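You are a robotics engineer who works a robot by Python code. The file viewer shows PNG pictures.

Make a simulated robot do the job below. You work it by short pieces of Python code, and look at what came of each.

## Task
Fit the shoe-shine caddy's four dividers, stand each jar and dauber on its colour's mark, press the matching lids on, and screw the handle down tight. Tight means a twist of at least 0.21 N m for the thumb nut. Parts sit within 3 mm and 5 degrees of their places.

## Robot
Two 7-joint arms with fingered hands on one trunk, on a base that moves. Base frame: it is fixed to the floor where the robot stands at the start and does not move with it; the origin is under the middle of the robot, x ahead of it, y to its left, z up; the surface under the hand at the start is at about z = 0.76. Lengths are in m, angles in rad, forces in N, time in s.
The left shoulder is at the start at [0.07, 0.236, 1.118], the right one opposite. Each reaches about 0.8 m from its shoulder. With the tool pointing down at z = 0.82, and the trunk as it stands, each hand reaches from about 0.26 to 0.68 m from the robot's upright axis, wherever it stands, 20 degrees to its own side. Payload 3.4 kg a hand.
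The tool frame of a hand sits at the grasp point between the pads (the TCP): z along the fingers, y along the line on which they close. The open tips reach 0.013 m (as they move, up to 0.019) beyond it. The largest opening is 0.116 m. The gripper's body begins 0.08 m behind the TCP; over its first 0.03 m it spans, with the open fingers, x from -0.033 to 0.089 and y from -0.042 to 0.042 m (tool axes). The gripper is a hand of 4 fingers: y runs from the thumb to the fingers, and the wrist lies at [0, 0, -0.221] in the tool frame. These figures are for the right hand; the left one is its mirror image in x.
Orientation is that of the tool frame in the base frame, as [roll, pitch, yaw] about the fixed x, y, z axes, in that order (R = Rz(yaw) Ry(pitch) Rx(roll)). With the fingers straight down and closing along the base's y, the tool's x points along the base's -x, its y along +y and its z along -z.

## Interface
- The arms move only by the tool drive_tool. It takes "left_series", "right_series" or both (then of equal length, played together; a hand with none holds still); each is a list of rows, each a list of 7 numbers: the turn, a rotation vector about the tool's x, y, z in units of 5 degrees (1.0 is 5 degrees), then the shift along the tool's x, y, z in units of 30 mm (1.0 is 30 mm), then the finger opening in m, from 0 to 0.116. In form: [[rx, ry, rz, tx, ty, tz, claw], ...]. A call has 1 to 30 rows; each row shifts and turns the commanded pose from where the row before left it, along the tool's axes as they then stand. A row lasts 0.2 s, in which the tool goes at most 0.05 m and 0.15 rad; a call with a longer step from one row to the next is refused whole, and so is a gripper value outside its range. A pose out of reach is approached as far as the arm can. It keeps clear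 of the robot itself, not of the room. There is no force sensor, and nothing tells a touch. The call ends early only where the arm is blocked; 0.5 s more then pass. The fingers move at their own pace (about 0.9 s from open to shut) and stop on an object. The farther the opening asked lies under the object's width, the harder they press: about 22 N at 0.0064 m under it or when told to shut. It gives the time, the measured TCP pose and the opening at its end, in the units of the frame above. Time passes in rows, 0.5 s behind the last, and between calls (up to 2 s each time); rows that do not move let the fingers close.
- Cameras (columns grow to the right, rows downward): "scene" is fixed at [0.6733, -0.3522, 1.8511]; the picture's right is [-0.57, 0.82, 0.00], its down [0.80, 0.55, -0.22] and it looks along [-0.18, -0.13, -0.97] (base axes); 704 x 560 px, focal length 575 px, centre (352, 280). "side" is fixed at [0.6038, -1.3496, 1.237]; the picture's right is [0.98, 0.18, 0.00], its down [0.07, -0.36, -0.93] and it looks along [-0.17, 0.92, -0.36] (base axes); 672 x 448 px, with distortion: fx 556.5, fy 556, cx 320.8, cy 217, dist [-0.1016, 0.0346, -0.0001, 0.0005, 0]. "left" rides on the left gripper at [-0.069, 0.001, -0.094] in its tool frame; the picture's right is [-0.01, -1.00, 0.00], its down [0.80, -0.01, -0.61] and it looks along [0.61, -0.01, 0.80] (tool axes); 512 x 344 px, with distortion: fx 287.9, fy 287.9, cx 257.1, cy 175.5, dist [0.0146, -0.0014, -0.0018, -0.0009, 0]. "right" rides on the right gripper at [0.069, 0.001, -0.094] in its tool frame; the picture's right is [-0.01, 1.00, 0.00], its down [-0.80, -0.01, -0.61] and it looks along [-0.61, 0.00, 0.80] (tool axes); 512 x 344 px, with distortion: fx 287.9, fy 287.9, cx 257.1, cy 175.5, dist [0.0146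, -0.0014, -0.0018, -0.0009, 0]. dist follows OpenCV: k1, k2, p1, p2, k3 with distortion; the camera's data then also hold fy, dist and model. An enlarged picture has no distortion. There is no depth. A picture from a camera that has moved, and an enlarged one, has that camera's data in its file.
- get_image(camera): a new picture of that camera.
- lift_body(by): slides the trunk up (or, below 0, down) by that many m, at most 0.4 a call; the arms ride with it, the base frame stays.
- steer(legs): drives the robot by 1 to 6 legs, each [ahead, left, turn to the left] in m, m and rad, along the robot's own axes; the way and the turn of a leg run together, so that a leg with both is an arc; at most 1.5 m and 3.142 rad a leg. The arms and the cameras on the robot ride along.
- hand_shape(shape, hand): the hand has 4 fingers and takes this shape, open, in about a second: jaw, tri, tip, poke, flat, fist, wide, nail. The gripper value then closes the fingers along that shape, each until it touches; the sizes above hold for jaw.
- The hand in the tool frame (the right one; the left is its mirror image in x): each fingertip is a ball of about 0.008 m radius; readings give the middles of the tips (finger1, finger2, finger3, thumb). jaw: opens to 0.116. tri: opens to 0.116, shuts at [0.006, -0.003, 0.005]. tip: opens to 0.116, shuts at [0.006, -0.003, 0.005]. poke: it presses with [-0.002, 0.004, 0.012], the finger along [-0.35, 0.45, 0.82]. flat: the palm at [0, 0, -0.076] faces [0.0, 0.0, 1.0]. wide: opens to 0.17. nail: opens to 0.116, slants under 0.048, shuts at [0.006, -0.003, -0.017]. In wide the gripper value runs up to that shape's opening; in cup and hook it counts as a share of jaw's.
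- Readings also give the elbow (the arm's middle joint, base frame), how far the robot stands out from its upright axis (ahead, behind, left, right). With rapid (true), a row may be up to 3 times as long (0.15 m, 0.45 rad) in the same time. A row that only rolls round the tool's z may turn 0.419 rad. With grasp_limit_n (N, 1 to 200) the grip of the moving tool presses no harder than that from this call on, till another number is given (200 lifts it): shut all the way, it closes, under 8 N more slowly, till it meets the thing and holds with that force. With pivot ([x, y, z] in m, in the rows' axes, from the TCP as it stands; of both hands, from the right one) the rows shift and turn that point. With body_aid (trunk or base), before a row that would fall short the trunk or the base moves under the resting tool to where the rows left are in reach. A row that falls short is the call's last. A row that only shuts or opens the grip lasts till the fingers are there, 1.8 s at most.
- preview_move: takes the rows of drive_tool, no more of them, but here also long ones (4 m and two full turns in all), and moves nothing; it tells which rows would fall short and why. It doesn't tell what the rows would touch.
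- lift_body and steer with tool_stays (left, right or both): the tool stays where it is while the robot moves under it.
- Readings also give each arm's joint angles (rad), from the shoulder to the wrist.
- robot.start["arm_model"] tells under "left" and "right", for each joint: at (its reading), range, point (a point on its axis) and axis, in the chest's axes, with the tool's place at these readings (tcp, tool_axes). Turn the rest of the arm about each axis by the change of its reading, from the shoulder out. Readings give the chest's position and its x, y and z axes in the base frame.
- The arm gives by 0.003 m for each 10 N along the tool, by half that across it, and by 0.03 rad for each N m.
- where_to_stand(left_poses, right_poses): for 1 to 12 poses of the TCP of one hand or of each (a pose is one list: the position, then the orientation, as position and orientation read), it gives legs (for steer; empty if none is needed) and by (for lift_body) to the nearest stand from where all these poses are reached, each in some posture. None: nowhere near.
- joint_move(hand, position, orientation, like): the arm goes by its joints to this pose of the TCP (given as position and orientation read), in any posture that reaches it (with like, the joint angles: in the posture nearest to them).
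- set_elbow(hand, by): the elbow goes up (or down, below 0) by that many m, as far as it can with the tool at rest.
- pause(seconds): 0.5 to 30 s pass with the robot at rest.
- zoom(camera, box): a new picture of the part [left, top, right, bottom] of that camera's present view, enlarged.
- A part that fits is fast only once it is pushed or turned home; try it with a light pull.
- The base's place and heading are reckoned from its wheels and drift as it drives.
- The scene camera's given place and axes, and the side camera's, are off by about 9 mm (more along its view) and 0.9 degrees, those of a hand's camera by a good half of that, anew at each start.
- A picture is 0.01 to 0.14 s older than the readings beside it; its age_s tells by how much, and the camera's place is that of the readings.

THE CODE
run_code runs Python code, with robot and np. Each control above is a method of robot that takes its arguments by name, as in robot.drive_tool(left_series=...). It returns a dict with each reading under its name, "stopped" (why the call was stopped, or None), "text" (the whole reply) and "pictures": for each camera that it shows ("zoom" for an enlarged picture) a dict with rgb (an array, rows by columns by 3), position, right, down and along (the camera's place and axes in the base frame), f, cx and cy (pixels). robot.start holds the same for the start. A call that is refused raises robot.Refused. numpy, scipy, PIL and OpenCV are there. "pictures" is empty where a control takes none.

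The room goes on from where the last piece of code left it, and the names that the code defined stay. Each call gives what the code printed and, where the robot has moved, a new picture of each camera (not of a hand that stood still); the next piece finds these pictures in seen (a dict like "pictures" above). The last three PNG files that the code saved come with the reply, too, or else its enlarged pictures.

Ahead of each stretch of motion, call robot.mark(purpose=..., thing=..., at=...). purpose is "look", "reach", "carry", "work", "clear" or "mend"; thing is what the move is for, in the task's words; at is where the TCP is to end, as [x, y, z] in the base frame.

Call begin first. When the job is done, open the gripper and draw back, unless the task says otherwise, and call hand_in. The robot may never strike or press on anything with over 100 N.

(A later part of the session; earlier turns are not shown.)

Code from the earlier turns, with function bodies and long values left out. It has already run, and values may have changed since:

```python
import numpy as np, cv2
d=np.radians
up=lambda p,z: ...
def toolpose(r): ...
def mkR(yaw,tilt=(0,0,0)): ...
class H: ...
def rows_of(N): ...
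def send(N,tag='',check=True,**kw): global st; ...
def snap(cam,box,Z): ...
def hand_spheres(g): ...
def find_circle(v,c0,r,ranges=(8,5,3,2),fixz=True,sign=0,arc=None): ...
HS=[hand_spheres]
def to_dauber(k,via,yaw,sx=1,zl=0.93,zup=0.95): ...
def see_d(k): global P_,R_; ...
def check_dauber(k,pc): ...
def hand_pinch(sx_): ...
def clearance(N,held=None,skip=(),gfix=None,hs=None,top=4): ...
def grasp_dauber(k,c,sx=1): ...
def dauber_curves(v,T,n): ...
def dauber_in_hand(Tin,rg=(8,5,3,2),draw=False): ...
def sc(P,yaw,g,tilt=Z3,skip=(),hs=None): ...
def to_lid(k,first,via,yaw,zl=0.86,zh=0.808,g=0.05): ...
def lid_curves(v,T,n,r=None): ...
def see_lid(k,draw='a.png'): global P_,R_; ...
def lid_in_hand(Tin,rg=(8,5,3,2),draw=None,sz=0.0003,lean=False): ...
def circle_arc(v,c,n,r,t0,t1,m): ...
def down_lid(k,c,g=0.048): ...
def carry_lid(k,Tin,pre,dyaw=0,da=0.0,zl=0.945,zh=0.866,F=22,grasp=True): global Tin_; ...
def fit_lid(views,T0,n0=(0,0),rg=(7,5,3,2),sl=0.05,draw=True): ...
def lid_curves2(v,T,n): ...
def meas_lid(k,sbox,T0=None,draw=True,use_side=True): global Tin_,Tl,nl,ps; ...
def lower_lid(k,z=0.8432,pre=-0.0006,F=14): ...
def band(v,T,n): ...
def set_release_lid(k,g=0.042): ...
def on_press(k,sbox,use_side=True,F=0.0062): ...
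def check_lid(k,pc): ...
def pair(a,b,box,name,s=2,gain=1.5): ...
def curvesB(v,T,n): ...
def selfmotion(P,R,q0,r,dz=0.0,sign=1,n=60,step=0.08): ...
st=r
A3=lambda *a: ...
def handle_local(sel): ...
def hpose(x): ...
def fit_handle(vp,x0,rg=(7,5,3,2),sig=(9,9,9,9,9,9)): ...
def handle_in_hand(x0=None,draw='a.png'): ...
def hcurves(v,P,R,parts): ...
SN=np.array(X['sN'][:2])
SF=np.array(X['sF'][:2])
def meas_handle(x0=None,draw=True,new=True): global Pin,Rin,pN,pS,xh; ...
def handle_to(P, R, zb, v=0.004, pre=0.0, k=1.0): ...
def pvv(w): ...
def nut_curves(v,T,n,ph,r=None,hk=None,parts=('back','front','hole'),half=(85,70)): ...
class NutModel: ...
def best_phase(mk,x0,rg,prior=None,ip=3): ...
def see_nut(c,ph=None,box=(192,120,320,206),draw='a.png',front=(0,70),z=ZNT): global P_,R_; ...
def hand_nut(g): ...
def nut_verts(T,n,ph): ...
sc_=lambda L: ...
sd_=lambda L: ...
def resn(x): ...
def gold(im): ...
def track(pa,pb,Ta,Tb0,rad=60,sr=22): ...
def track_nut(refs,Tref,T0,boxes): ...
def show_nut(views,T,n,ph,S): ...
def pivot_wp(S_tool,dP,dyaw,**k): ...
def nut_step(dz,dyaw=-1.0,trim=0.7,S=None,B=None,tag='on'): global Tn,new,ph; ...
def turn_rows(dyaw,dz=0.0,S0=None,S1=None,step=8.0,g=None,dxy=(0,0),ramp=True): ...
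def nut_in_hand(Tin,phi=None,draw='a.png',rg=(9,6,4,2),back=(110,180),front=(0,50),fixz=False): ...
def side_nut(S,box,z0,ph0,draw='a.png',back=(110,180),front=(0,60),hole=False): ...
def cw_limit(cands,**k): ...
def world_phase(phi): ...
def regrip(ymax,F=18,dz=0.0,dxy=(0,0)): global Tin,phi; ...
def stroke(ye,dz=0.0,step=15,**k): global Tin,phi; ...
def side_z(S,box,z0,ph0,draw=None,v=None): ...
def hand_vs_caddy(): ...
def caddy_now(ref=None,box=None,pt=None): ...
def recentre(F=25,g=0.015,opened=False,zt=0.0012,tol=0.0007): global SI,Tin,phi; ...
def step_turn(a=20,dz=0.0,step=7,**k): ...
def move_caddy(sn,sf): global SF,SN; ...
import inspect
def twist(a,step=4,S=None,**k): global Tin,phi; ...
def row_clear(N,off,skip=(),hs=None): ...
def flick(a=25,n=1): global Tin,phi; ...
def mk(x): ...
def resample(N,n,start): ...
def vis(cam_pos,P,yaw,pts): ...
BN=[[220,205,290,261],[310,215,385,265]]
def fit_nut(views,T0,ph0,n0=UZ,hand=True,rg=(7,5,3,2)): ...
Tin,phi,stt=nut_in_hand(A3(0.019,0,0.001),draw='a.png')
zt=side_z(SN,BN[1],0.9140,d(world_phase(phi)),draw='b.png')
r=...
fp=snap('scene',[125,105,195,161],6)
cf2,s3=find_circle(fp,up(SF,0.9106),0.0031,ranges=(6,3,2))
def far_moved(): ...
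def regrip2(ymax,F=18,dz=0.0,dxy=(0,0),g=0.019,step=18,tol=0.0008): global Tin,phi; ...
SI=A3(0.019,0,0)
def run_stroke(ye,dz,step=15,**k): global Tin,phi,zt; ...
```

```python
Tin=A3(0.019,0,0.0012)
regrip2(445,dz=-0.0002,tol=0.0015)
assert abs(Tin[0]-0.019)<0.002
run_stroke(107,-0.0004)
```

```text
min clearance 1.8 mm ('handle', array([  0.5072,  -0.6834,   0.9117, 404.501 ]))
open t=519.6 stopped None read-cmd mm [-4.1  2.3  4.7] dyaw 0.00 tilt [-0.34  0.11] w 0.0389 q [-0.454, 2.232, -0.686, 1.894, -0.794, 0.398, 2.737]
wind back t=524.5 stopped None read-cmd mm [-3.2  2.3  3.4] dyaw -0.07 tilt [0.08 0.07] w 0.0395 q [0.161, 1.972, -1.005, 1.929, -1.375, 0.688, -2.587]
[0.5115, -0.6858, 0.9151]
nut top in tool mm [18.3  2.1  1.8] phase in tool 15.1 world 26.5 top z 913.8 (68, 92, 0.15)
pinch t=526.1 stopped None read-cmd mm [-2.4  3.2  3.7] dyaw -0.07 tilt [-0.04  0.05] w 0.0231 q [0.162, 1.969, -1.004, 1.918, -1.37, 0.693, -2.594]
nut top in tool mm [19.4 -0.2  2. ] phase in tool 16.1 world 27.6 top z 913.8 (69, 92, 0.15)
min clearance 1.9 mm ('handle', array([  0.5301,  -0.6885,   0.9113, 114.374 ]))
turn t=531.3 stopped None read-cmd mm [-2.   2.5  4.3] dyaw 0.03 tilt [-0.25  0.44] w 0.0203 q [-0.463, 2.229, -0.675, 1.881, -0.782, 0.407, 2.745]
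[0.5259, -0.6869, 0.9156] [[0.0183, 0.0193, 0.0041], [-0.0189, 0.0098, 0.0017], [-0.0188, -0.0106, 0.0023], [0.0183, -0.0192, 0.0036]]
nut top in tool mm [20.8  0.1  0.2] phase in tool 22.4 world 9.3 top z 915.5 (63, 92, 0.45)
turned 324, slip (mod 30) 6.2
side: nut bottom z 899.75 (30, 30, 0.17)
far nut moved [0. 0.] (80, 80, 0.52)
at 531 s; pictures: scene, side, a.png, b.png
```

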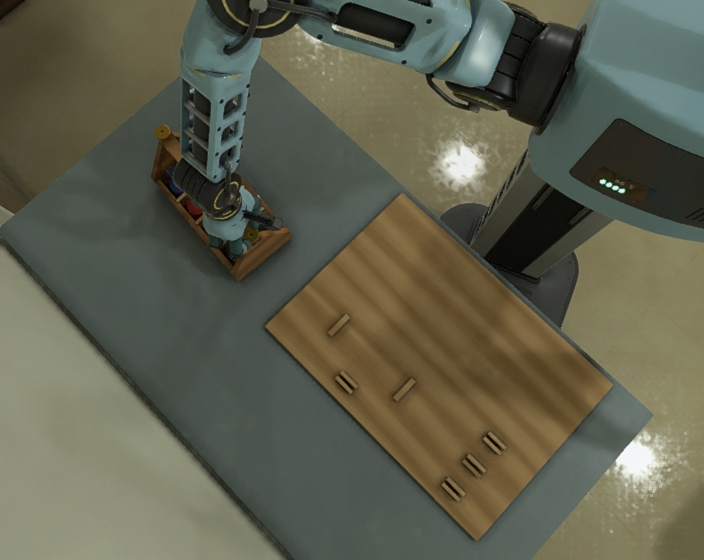

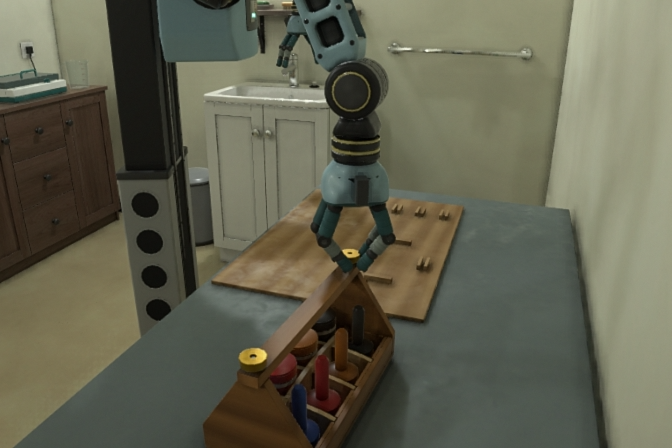

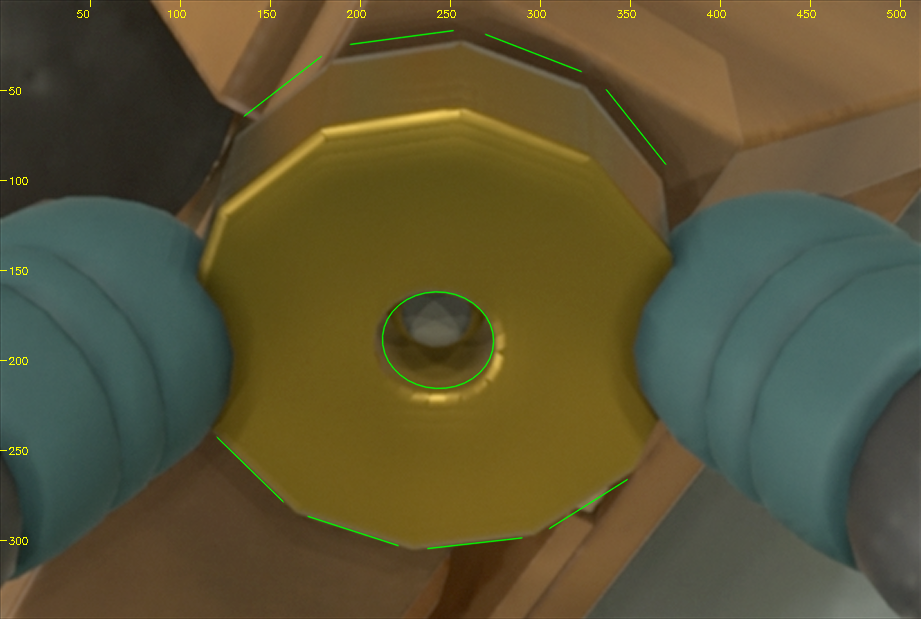

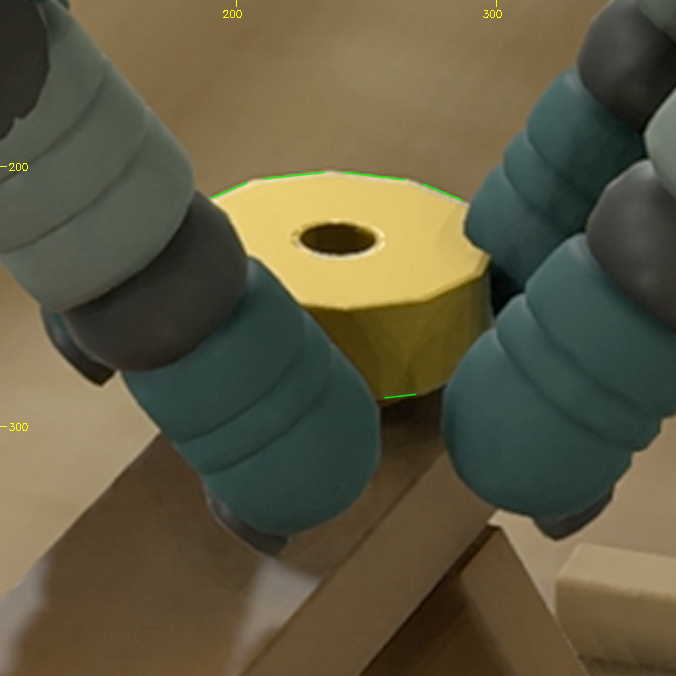

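```python
import re as _re
OFFZ=0.0026
for fn in ('regrip2','run_stroke'):
    src=inspect.getsource(globals()[fn]).replace('0.0005,0.0012)','0.0005,OFFZ)').replace('0.001,0.0012)','0.001,OFFZ)'); exec(src,globals())
Tin=A3(0.019,0,0.002)
regrip2(445,dz=-0.0012,tol=0.0015)
assert abs(Tin[0]-0.019)<0.002 and st['right_position'][2]>0.9118
run_stroke(108,-0.0003)
```

```text
min clearance 1.7 mm ('handle', array([  0.5077,  -0.6834,   0.9103, 399.9718]))
open t=532.7 stopped None read-cmd mm [-2.5  2.4  4.7] dyaw 0.03 tilt [-0.25  0.44] w 0.04 q [-0.461, 2.231, -0.679, 1.883, -0.782, 0.407, 2.744]
wind back t=537.2 stopped None read-cmd mm [-3.3  2.4  4. ] dyaw 0.21 tilt [0.09 0.31] w 0.0402 q [0.176, 1.95, -1.0, 1.899, -1.375, 0.717, -2.826]
[0.5171, -0.6877, 0.9141]
nut top in tool mm [19.3  0.1  1.1] phase in tool 15.5 world 10.1 top z 912.9 (74, 92, 0.17)
pinch t=538.8 stopped None read-cmd mm [-3.5  2.4  3.6] dyaw -0.08 tilt [0.01 0.15] w 0.0211 q [0.175, 1.948, -0.998, 1.901, -1.377, 0.716, -2.82]
nut top in tool mm [19.3  0.3  0.5] phase in tool 15.7 world 10.0 top z 913.0 (76, 92, 0.2)
min clearance 1.8 mm ('handle', array([  0.5304,  -0.6884,   0.9098, 115.3122]))
turn t=545.1 stopped None read-cmd mm [-3.3  3.2  5.1] dyaw 0.00 tilt [-0.32  0.23] w 0.0204 q [-0.459, 2.222, -0.675, 1.885, -0.813, 0.401, 2.751]
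[0.5249, -0.6861, 0.9149] [[0.0186, 0.0202, 0.0052], [-0.0195, 0.0148, 0.0042], [-0.0191, -0.0158, 0.0035], [0.0197, -0.0191, 0.0049]]
nut top in tool mm [20.6  0.2 -0. ] phase in tool 7.4 world 25.5 top z 914.6 (57, 92, 0.34)
turned 336, slip (mod 30) -8.3
side: nut bottom z 898.86 (45, 46, 0.26)
far nut moved [0. 0.] (80, 80, 0.51)
at 545 s; pictures: scene, side, a.png, b.png
```

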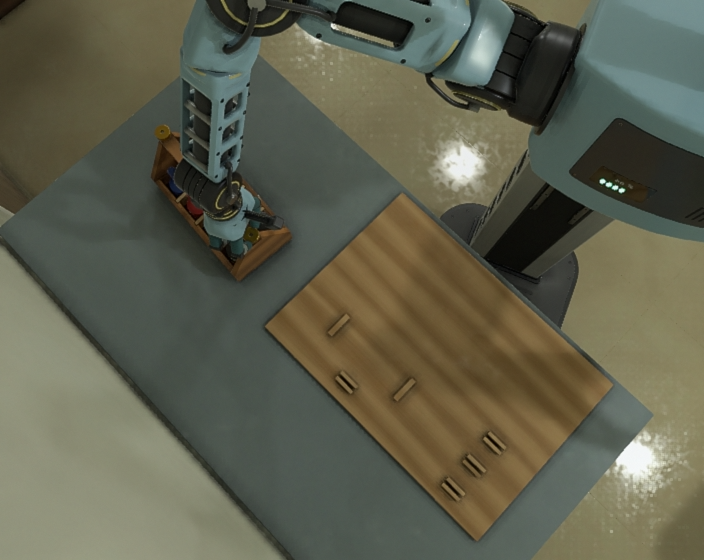

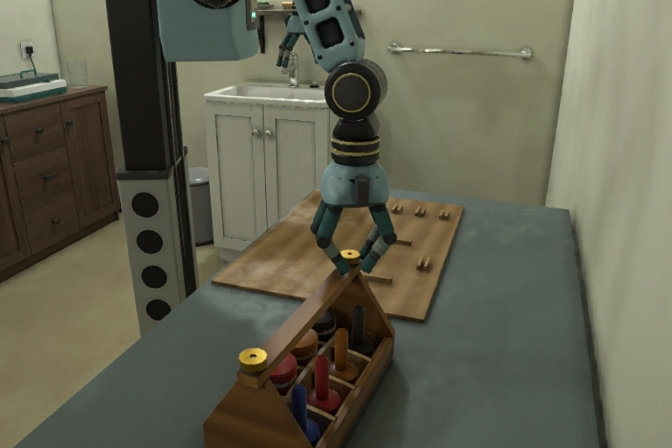

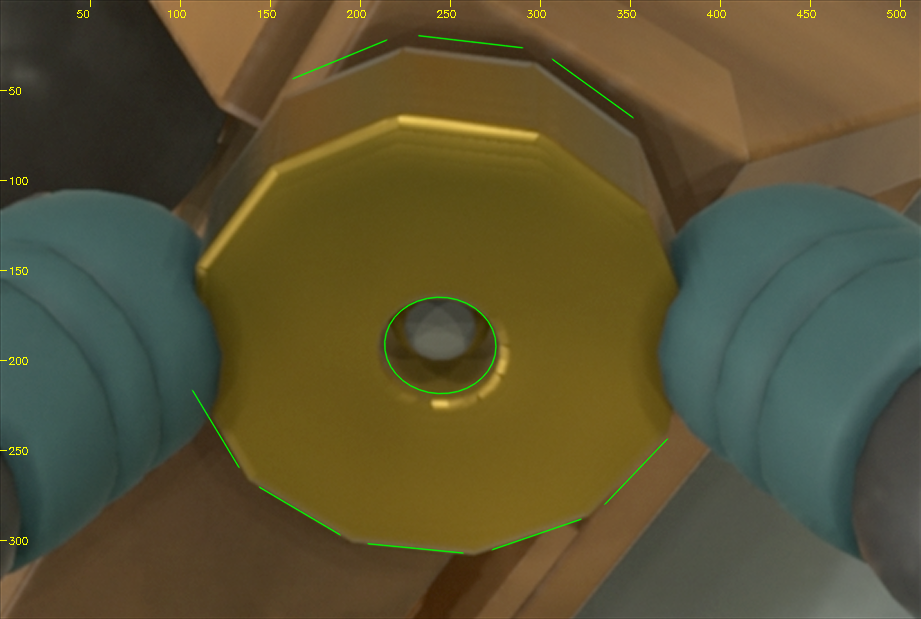

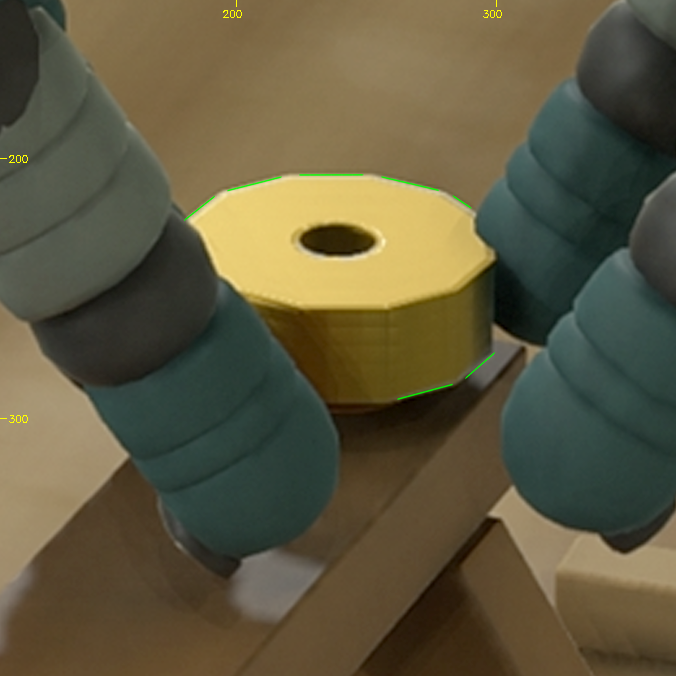

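```python
OFFZ=0.0033
Tin=A3(0.019,0,0.002)
regrip2(445,dz=-0.0008,tol=0.0012)
assert abs(Tin[0]-0.019)<0.002 and st['right_position'][2]>0.9118
run_stroke(H.yaw-230,-0.0002)
```

```text
min clearance 1.2 mm ('handle', array([  0.5085,  -0.6843,   0.9091, 403.5182]))
open t=547.0 stopped None read-cmd mm [-3.   4.3  4.5] dyaw 0.00 tilt [-0.32  0.23] w 0.0382 q [-0.457, 2.222, -0.675, 1.885, -0.812, 0.403, 2.751]
wind back t=551.3 stopped None read-cmd mm [-2.7  3.4  3.2] dyaw 0.38 tilt [0.1  0.12] w 0.0378 q [0.15, 1.967, -1.0, 1.92, -1.374, 0.684, -2.576]
[0.5132, -0.6857, 0.9122]
nut top in tool mm [19.   0.7  1.3] phase in tool 14.5 world 25.2 top z 912.0 (72, 92, 0.21)
pinch t=552.7 stopped None read-cmd mm [-2.6  3.2  2.7] dyaw 0.03 tilt [-0.12  0.01] w 0.021 q [0.148, 1.967, -0.998, 1.92, -1.377, 0.684, -2.569]
nut top in tool mm [19.2  0.5  0.7] phase in tool 14.8 world 25.3 top z 911.1 (78, 92, 0.25)
Traceback (most recent call last):
  File "code219", line 4, in <module>
    assert abs(Tin[0]-0.019)<0.002 and st['right_position'][2]>0.9118
           ^^^^^^^^^^^^^^^^^^^^^^^^^^^^^^^^^^^^^^^^^^^^^^^^^^^^^^^^^^
AssertionError
at 553 s; pictures: scene, right, side, b.png
```

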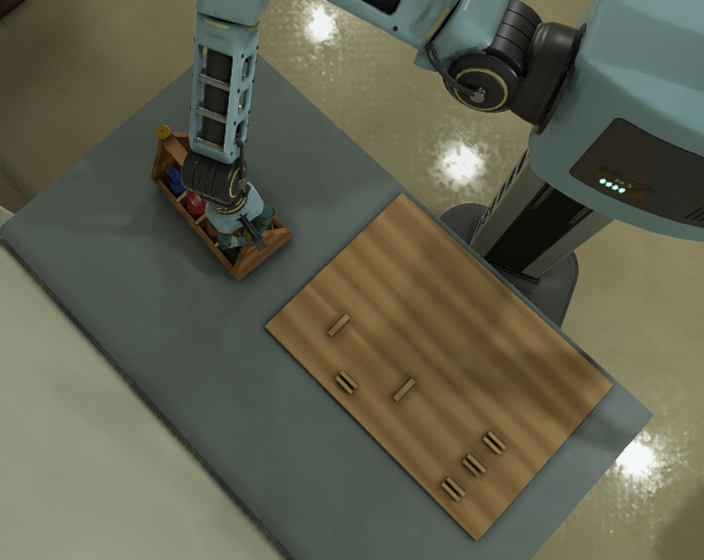

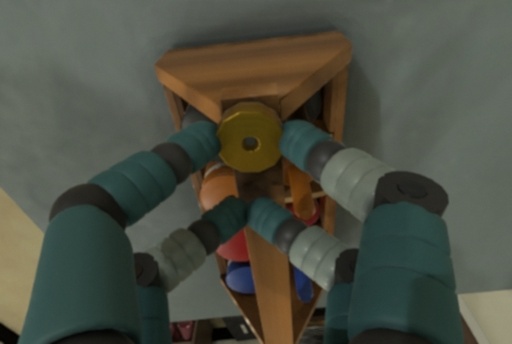

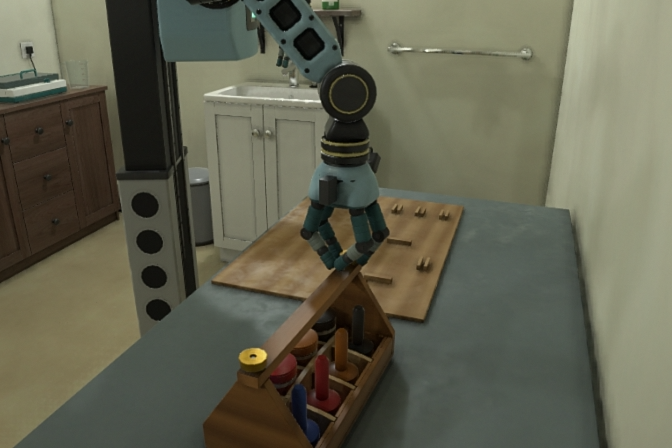

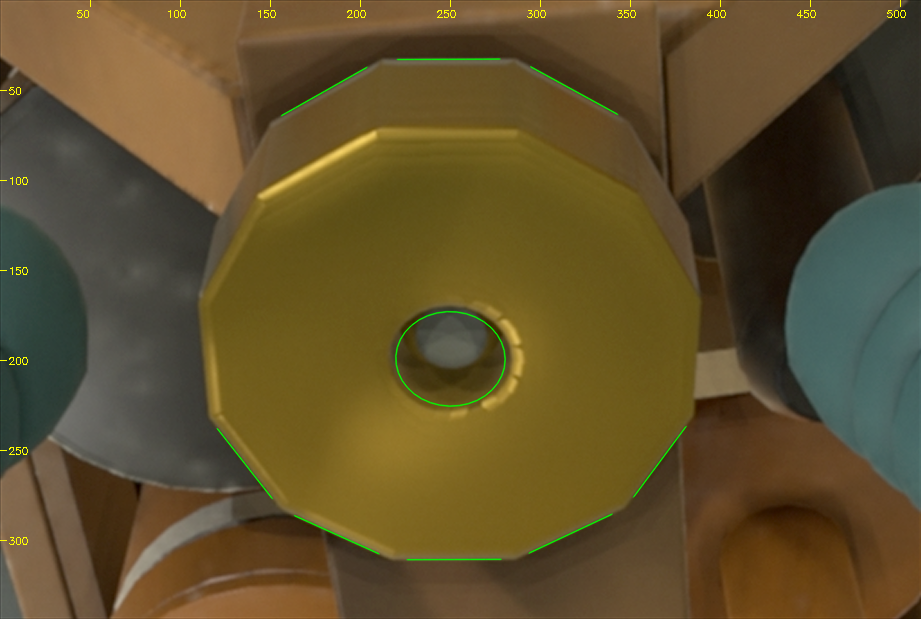

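```python
run_stroke(H.yaw-230,0.0001)
```

```text
min clearance 1.7 mm ('handle', array([  0.5137,  -0.6881,   0.909 , 423.1959]))
turn t=556.7 stopped None read-cmd mm [-3.7  1.2  4.5] dyaw 0.39 tilt [-0.11  0.2 ] w 0.021 q [-0.271, 2.059, -0.648, 1.909, -1.227, 0.585, 1.47]
[0.5364, -0.6634, 0.9136] [[0.0189, 0.0192, 0.0048], [-0.019, 0.0114, 0.0033], [-0.0191, -0.0156, 0.0033], [0.0192, -0.0192, 0.0049]]
nut top in tool mm [18.4  0.2  2.9] phase in tool 22.7 world 13.4 top z 910.7 (71, 92, 0.2)
turned 230, slip (mod 30) 7.9
side: nut bottom z 898.07 (16, 16, 1.14)
far nut moved [0.  0.1] (80, 80, 0.52)
at 557 s; pictures: scene, right, side, a.png, b.png
```

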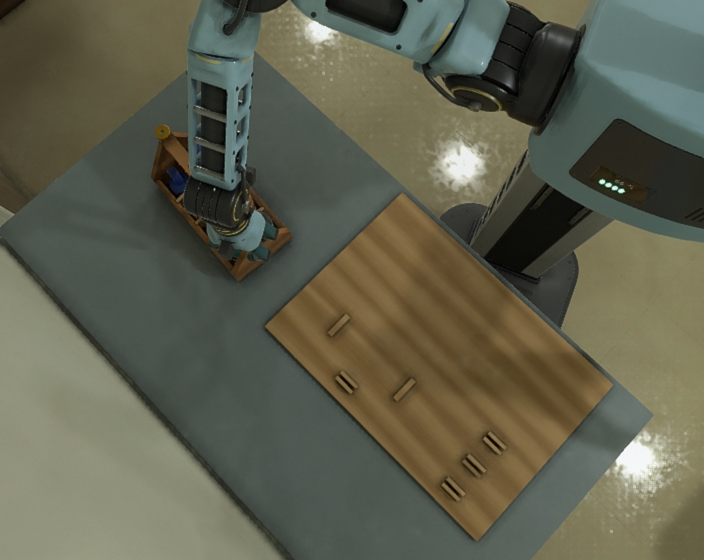

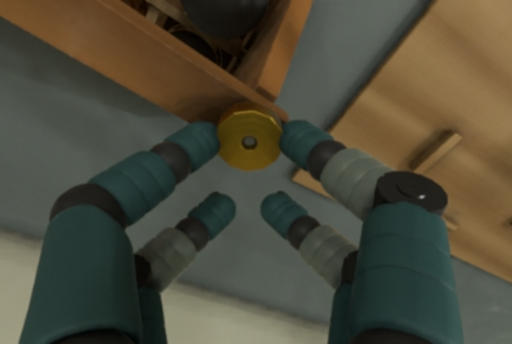

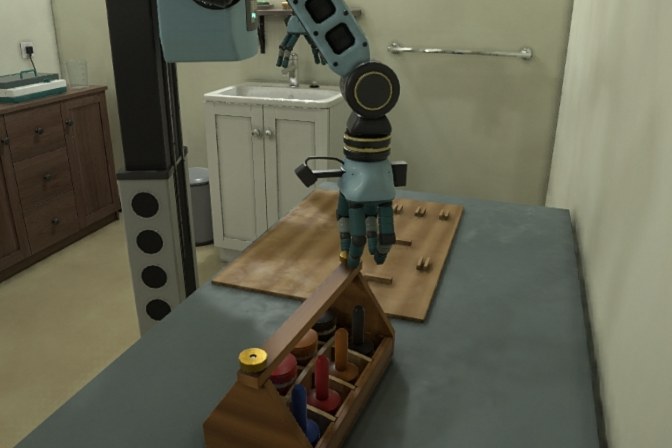

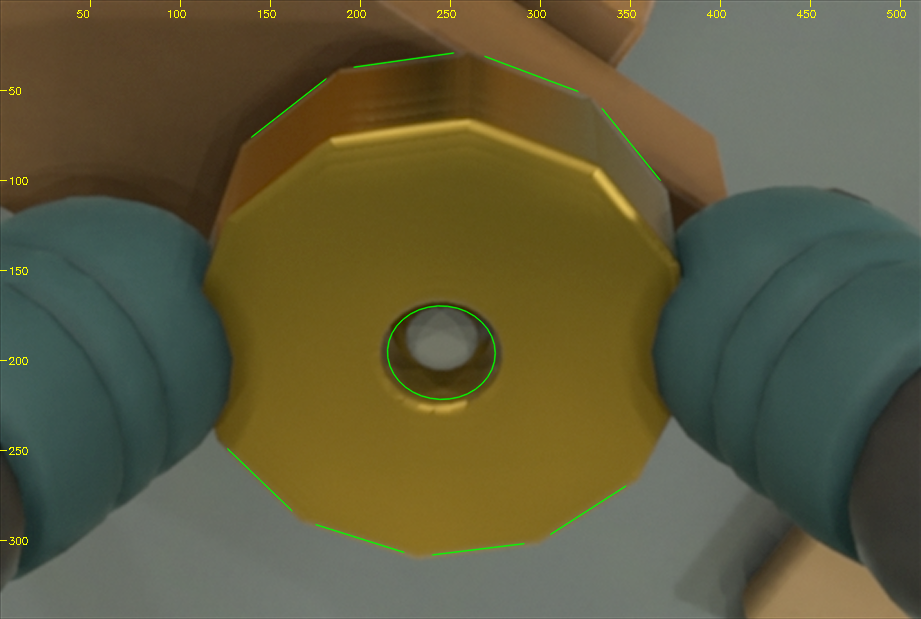

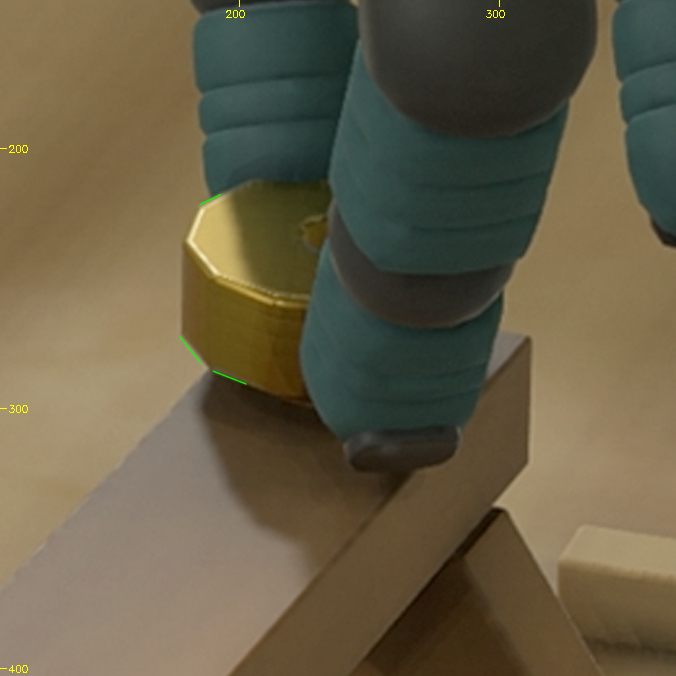

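```python
OFFZ=0.0042
run_stroke(H.yaw-45,-0.0008,step=12)
```

```text
min clearance 1.9 mm ('handle', array([  0.5396,  -0.6791,   0.9083, 155.3834]))
turn t=558.3 stopped None read-cmd mm [-1.3  1.6  4.2] dyaw 0.12 tilt [-0.22  0.16] w 0.02 q [-0.37, 2.122, -0.634, 1.871, -1.059, 0.515, 2.117]
[0.5383, -0.6775, 0.9125] [[0.0189, 0.0192, 0.0048], [-0.0193, 0.0067, 0.0006], [-0.0186, -0.011, 0.0007], [0.018, -0.0188, 0.0051]]
nut top in tool mm [19.  -0.2  2.6] phase in tool 5.8 world 11.4 top z 910.5 (70, 92, 0.2)
turned 45, slip (mod 30) 13.1
side: nut bottom z 897.99 (24, 26, 0.43)
far nut moved [0.  0.1] (80, 80, 0.52)
at 558 s; pictures: scene, right, side, a.png, b.png
```

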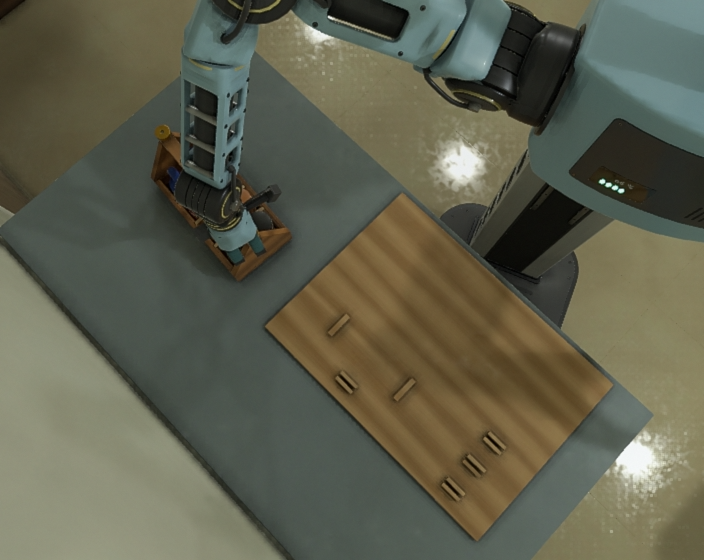

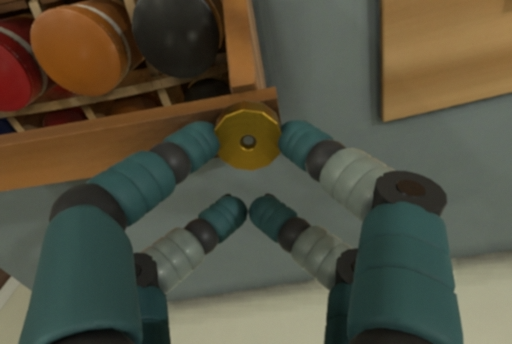

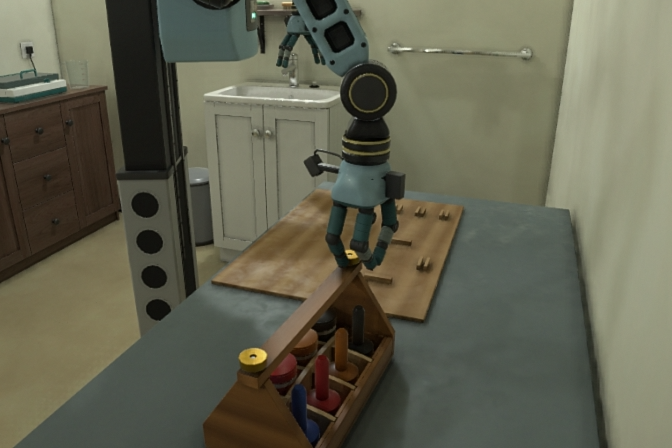

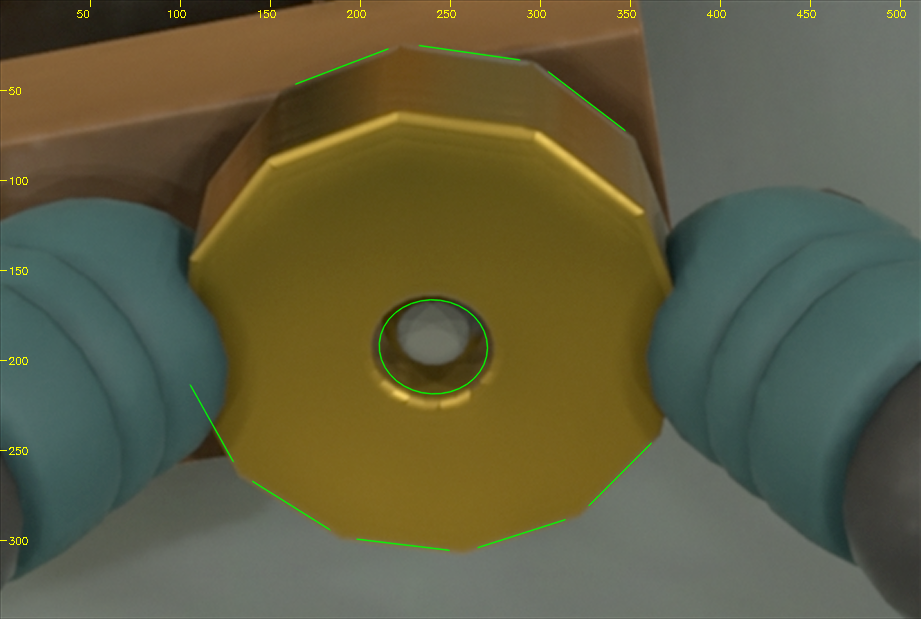

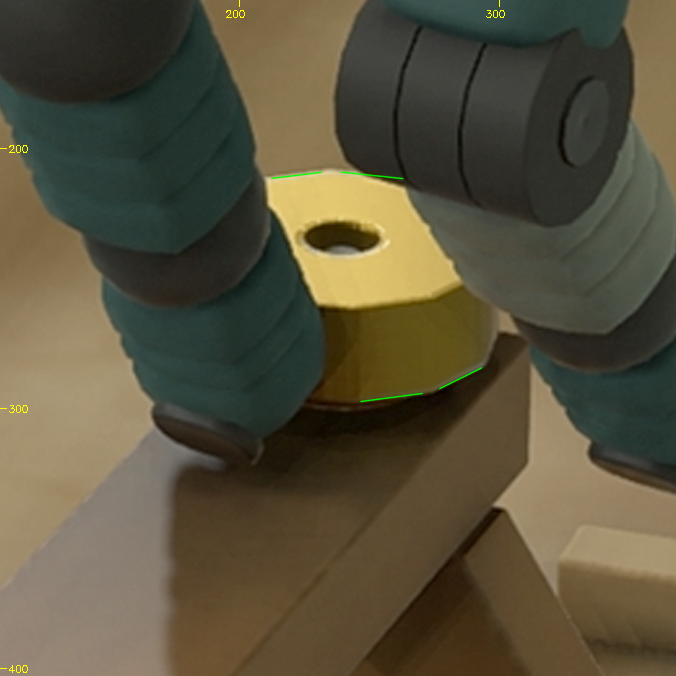

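```python
def flick2(a=25,n=1,squeeze=False):
    global Tin,phi
    p0=world_phase(phi); N=turn_rows(-a*n,step=a+0.01,ramp=False,g=0.012)
    assert row_clear(N,A3(-0.002,0.0015,OFFZ),skip=('stud',),hs=hand_nut)>0.0002
    if squeeze: N=np.vstack([np.r_[H.P,H.yaw,H.tilt,0.012],N])
    send(N,'quick twist',rapid=True,grasp_limit_n=200); print(st['right_position'],st['right_fingertips'])
    Tin,phi,stt=nut_in_hand(A3(0.019,0,Tin[2]))
    turned=(p0-world_phase(phi)+3)%30-3; far_moved()
    print('>>> yaw %.0f nut turned %.1f (mod 30)'%(H.yaw,turned))
flick2(25,squeeze=True)
```

```text
min clearance 1.9 mm ('handle', array([  0.5346,  -0.6857,   0.9083, 130.3834]))
quick twist t=559.5 stopped None read-cmd mm [-2.3  2.8  3.9] dyaw 0.71 tilt [0.04 0.31] w 0.019 q [-0.417, 2.171, -0.654, 1.868, -0.925, 0.459, 2.438]
[0.5323, -0.6829, 0.9122] [[0.0189, 0.0181, 0.0035], [-0.0188, 0.0039, 0.0006], [-0.0191, -0.0059, 0.0001], [0.0183, -0.018, 0.0042]]
nut top in tool mm [18.1 -0.1  2.9] phase in tool 8.1 world 19.1 top z 909.9 (75, 92, 0.17)
far nut moved [0.  0.1] (80, 80, 0.53)
>>> yaw 130 nut turned 22.6 (mod 30)
at 560 s; pictures: scene, right, side, a.png
```

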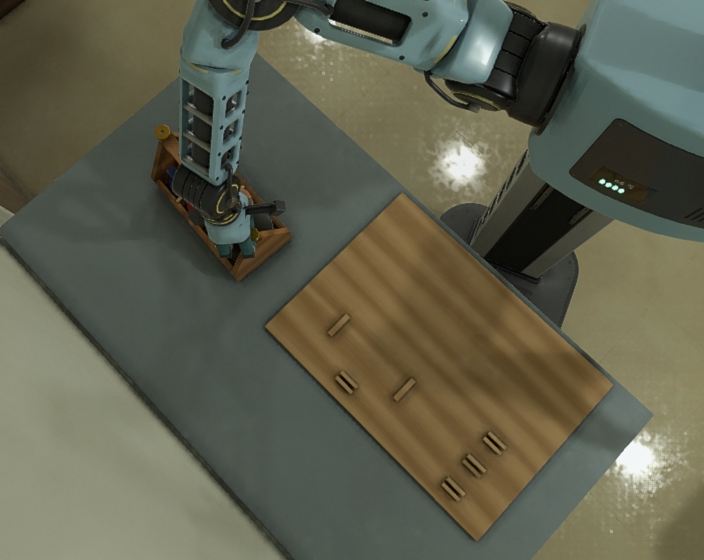

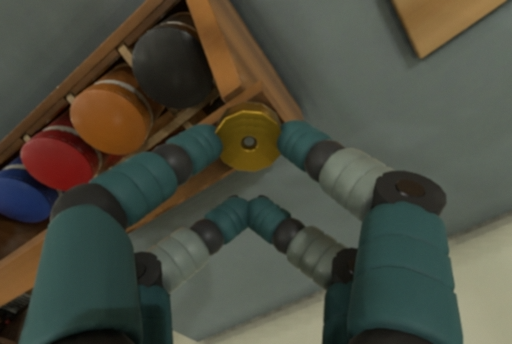

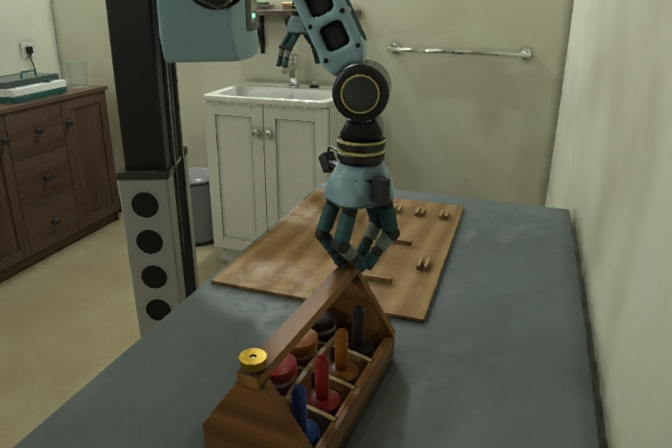

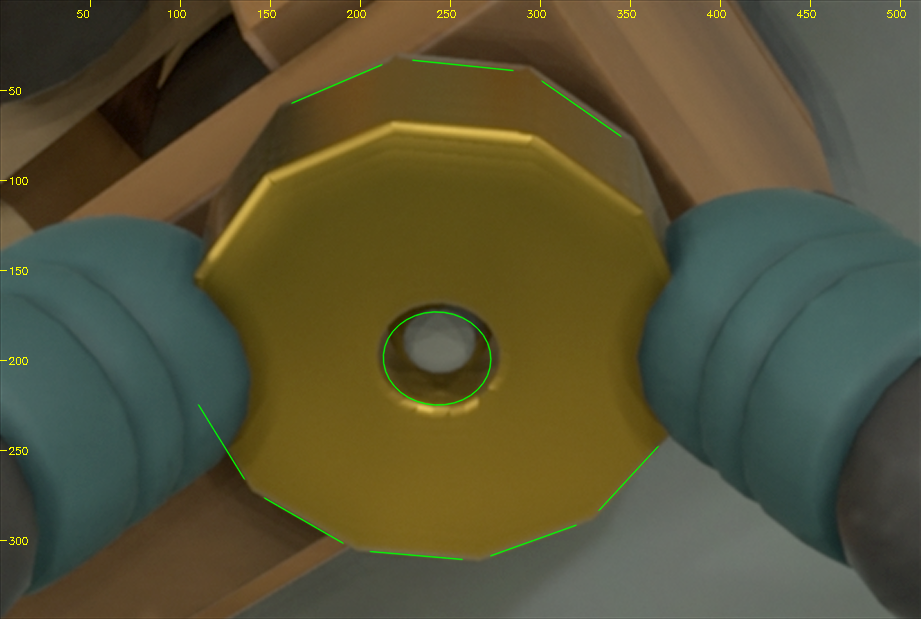

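```python
flick2(25)
```

```text
min clearance 1.9 mm ('handle', array([  0.5273,  -0.6895,   0.9083, 105.3834]))
quick twist t=560.3 stopped None read-cmd mm [-2.2 -1.3  4.3] dyaw 0.27 tilt [-0.26  0.08] w 0.0183 q [-0.471, 2.232, -0.682, 1.88, -0.763, 0.389, 2.747]
[0.5251, -0.6908, 0.9126] [[0.0186, 0.0171, 0.0034], [-0.0188, 0.0039, 0.0006], [-0.0191, -0.0059, 0.0001], [0.0174, -0.0167, 0.004]]
nut top in tool mm [24.5  0.2  1.8] phase in tool 26.4 world 12.0 top z 910.8 (57, 92, 0.42)
far nut moved [1.1 1.8] (80, 80, 0.51)
>>> yaw 105 nut turned 6.8 (mod 30)
at 560 s; pictures: scene, right, side, a.png
```

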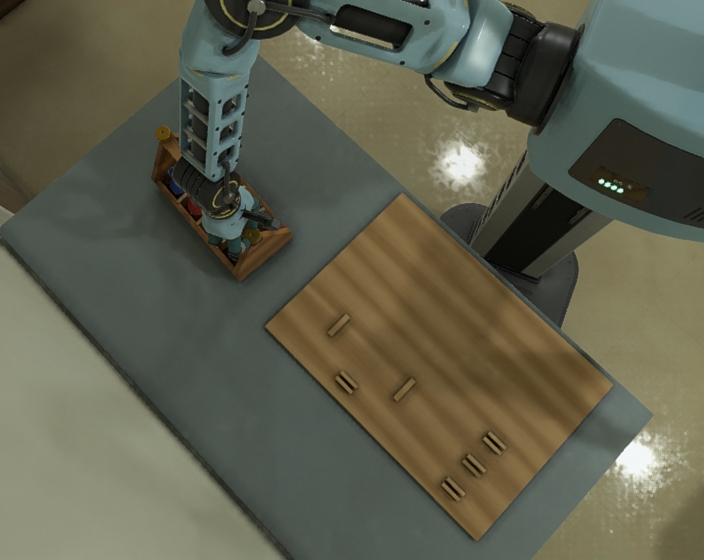

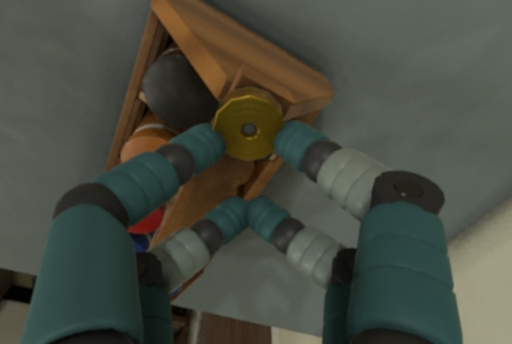

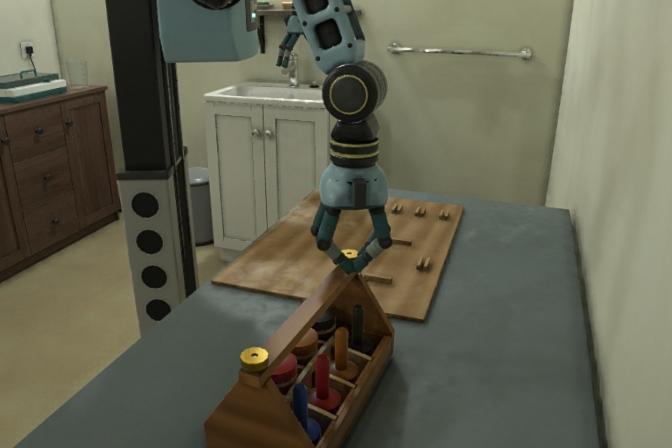

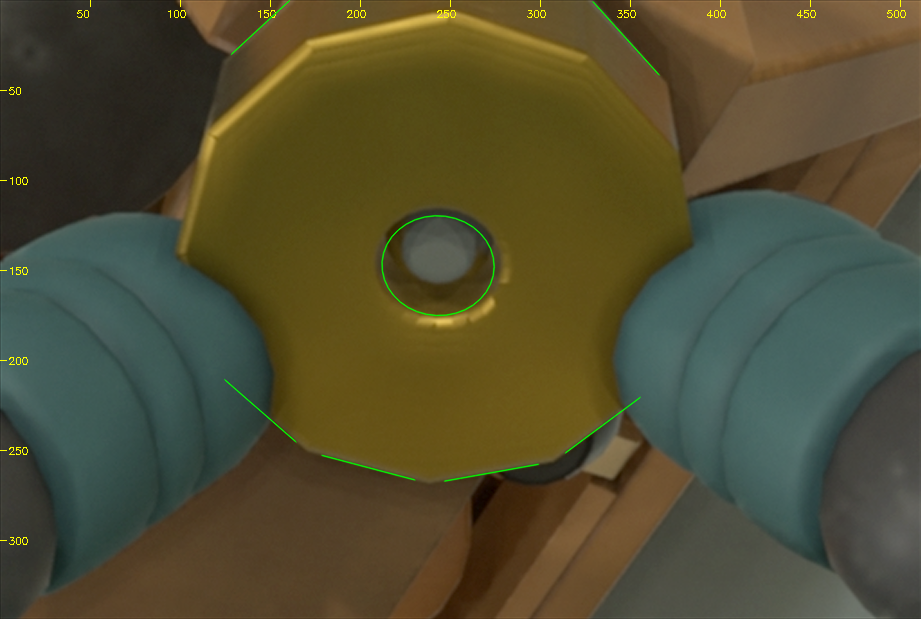

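```python
Pr,Rr=toolpose(st); nutw=Pr+Rr@Tin; cen=H.P+mkR(H.yaw,H.tilt)@SI; print('nut',np.round(nutw,4),'cmd centre',np.round(cen,4))
dxy=(nutw[:2]-A3(-0.0025,0.0022))-cen[:2]; print(np.round(dxy*1000,1))
Tin=A3(0.019,0,0.002)
regrip2(185,F=200,dz=0.0,dxy=dxy,g=0.012,step=14,tol=0.0009)
print(st['right_position'])
```

```text
nut [ 0.5187 -0.6672  0.9107] cmd centre [ 0.5223 -0.6712  0.9083]
[-1.1  1.8]
min clearance 1.4 mm ('handle', array([  0.5291,  -0.6887,   0.9083, 111.3301]))
open t=561.5 stopped None read-cmd mm [-2.6  1.2  4. ] dyaw 0.27 tilt [-0.15  0.11] w 0.0395 q [-0.471, 2.232, -0.681, 1.881, -0.761, 0.393, 2.747]
wind back t=563.4 stopped None read-cmd mm [-3.7  1.2  4.4] dyaw 0.13 tilt [-0.3  0.3] w 0.0397 q [-0.354, 2.107, -0.623, 1.89, -1.133, 0.529, 1.82]
[0.5364, -0.6693, 0.9127]
nut top in tool mm [18.8  0.8  1.7] phase in tool 15.2 world 12.1 top z 910.8 (71, 92, 0.18)
pinch t=564.5 stopped None read-cmd mm [-2.7  1.5  3.1] dyaw 0.13 tilt [-0.3  0.3] w 0.0219 q [-0.356, 2.105, -0.623, 1.89, -1.133, 0.527, 1.822]
nut top in tool mm [18.7  0.6  1. ] phase in tool 15.2 world 12.1 top z 910.3 (66, 92, 0.16)
[0.5374, -0.669, 0.9114]
at 565 s; pictures: scene, right, side, b.png
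```

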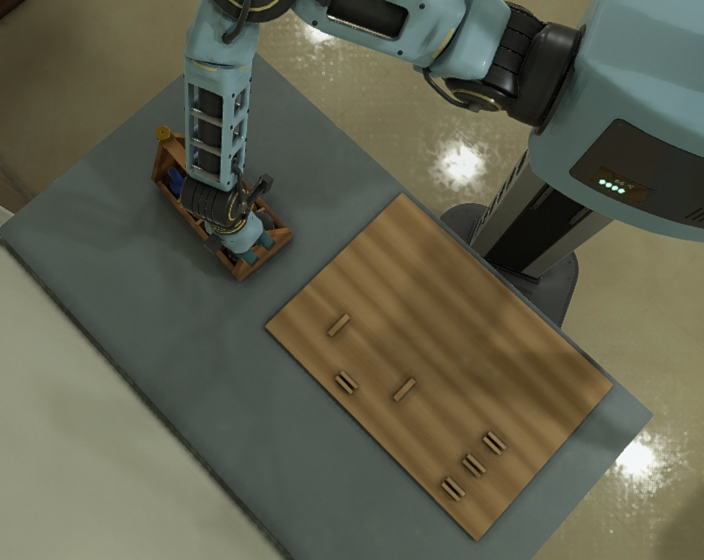

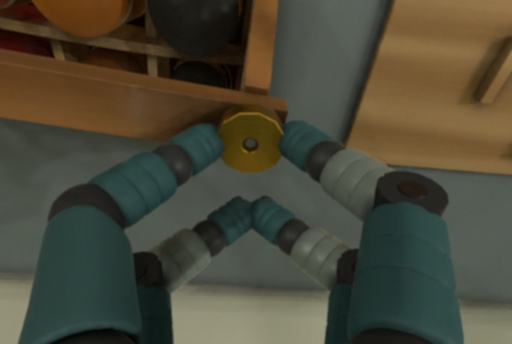

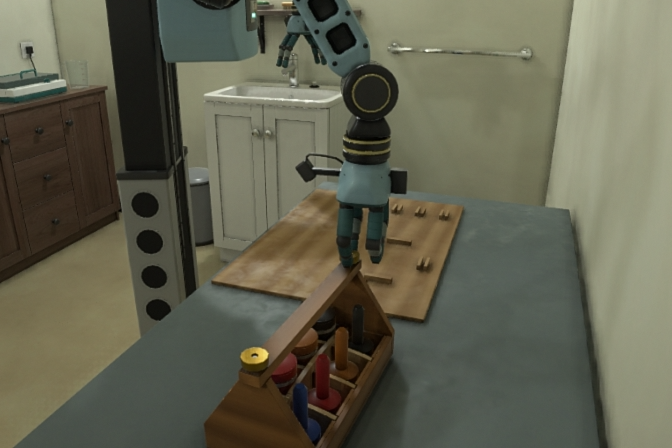

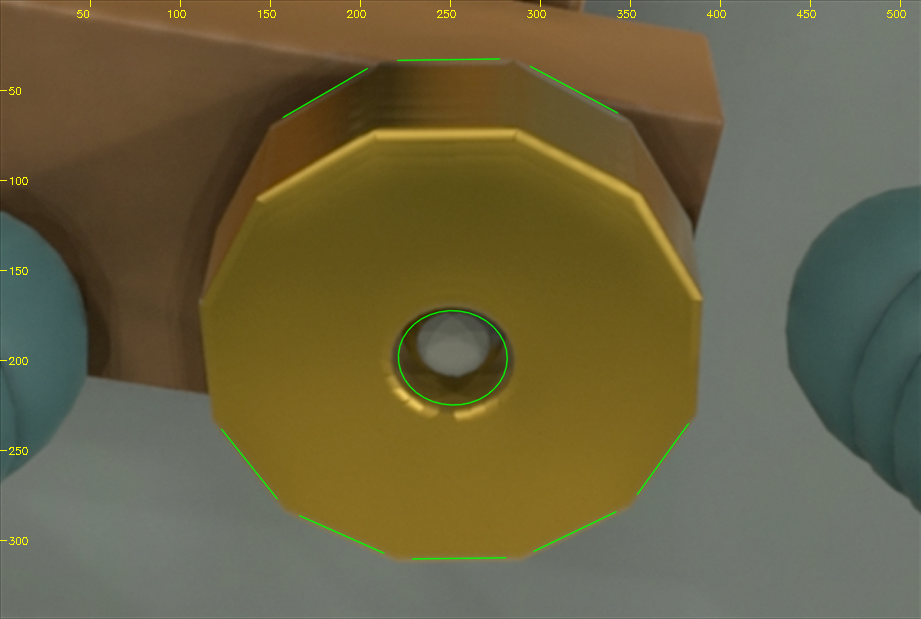

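```python
flick2(25)
```

```text
min clearance 1.9 mm ('handle', array([  0.5379,  -0.6784,   0.9083, 151.7439]))
quick twist t=565.3 stopped None read-cmd mm [-0.7  1.6  2.7] dyaw 0.15 tilt [0.08 0.22] w 0.0206 q [-0.398, 2.143, -0.634, 1.873, -1.011, 0.487, 2.15]
[0.5372, -0.6768, 0.911] [[0.0198, 0.0172, 0.0039], [-0.0189, 0.0052, -0.0001], [-0.0189, -0.0048, -0.0011], [0.0176, -0.0173, 0.0031]]
nut top in tool mm [23.7  0.2  1.3] phase in tool 4.3 world 6.1 top z 910.0 (42, 92, 0.13)
far nut moved [1.5 2.5] (80, 80, 0.5)
>>> yaw 152 nut turned 5.9 (mod 30)
at 565 s; pictures: scene, right, side, a.png
```

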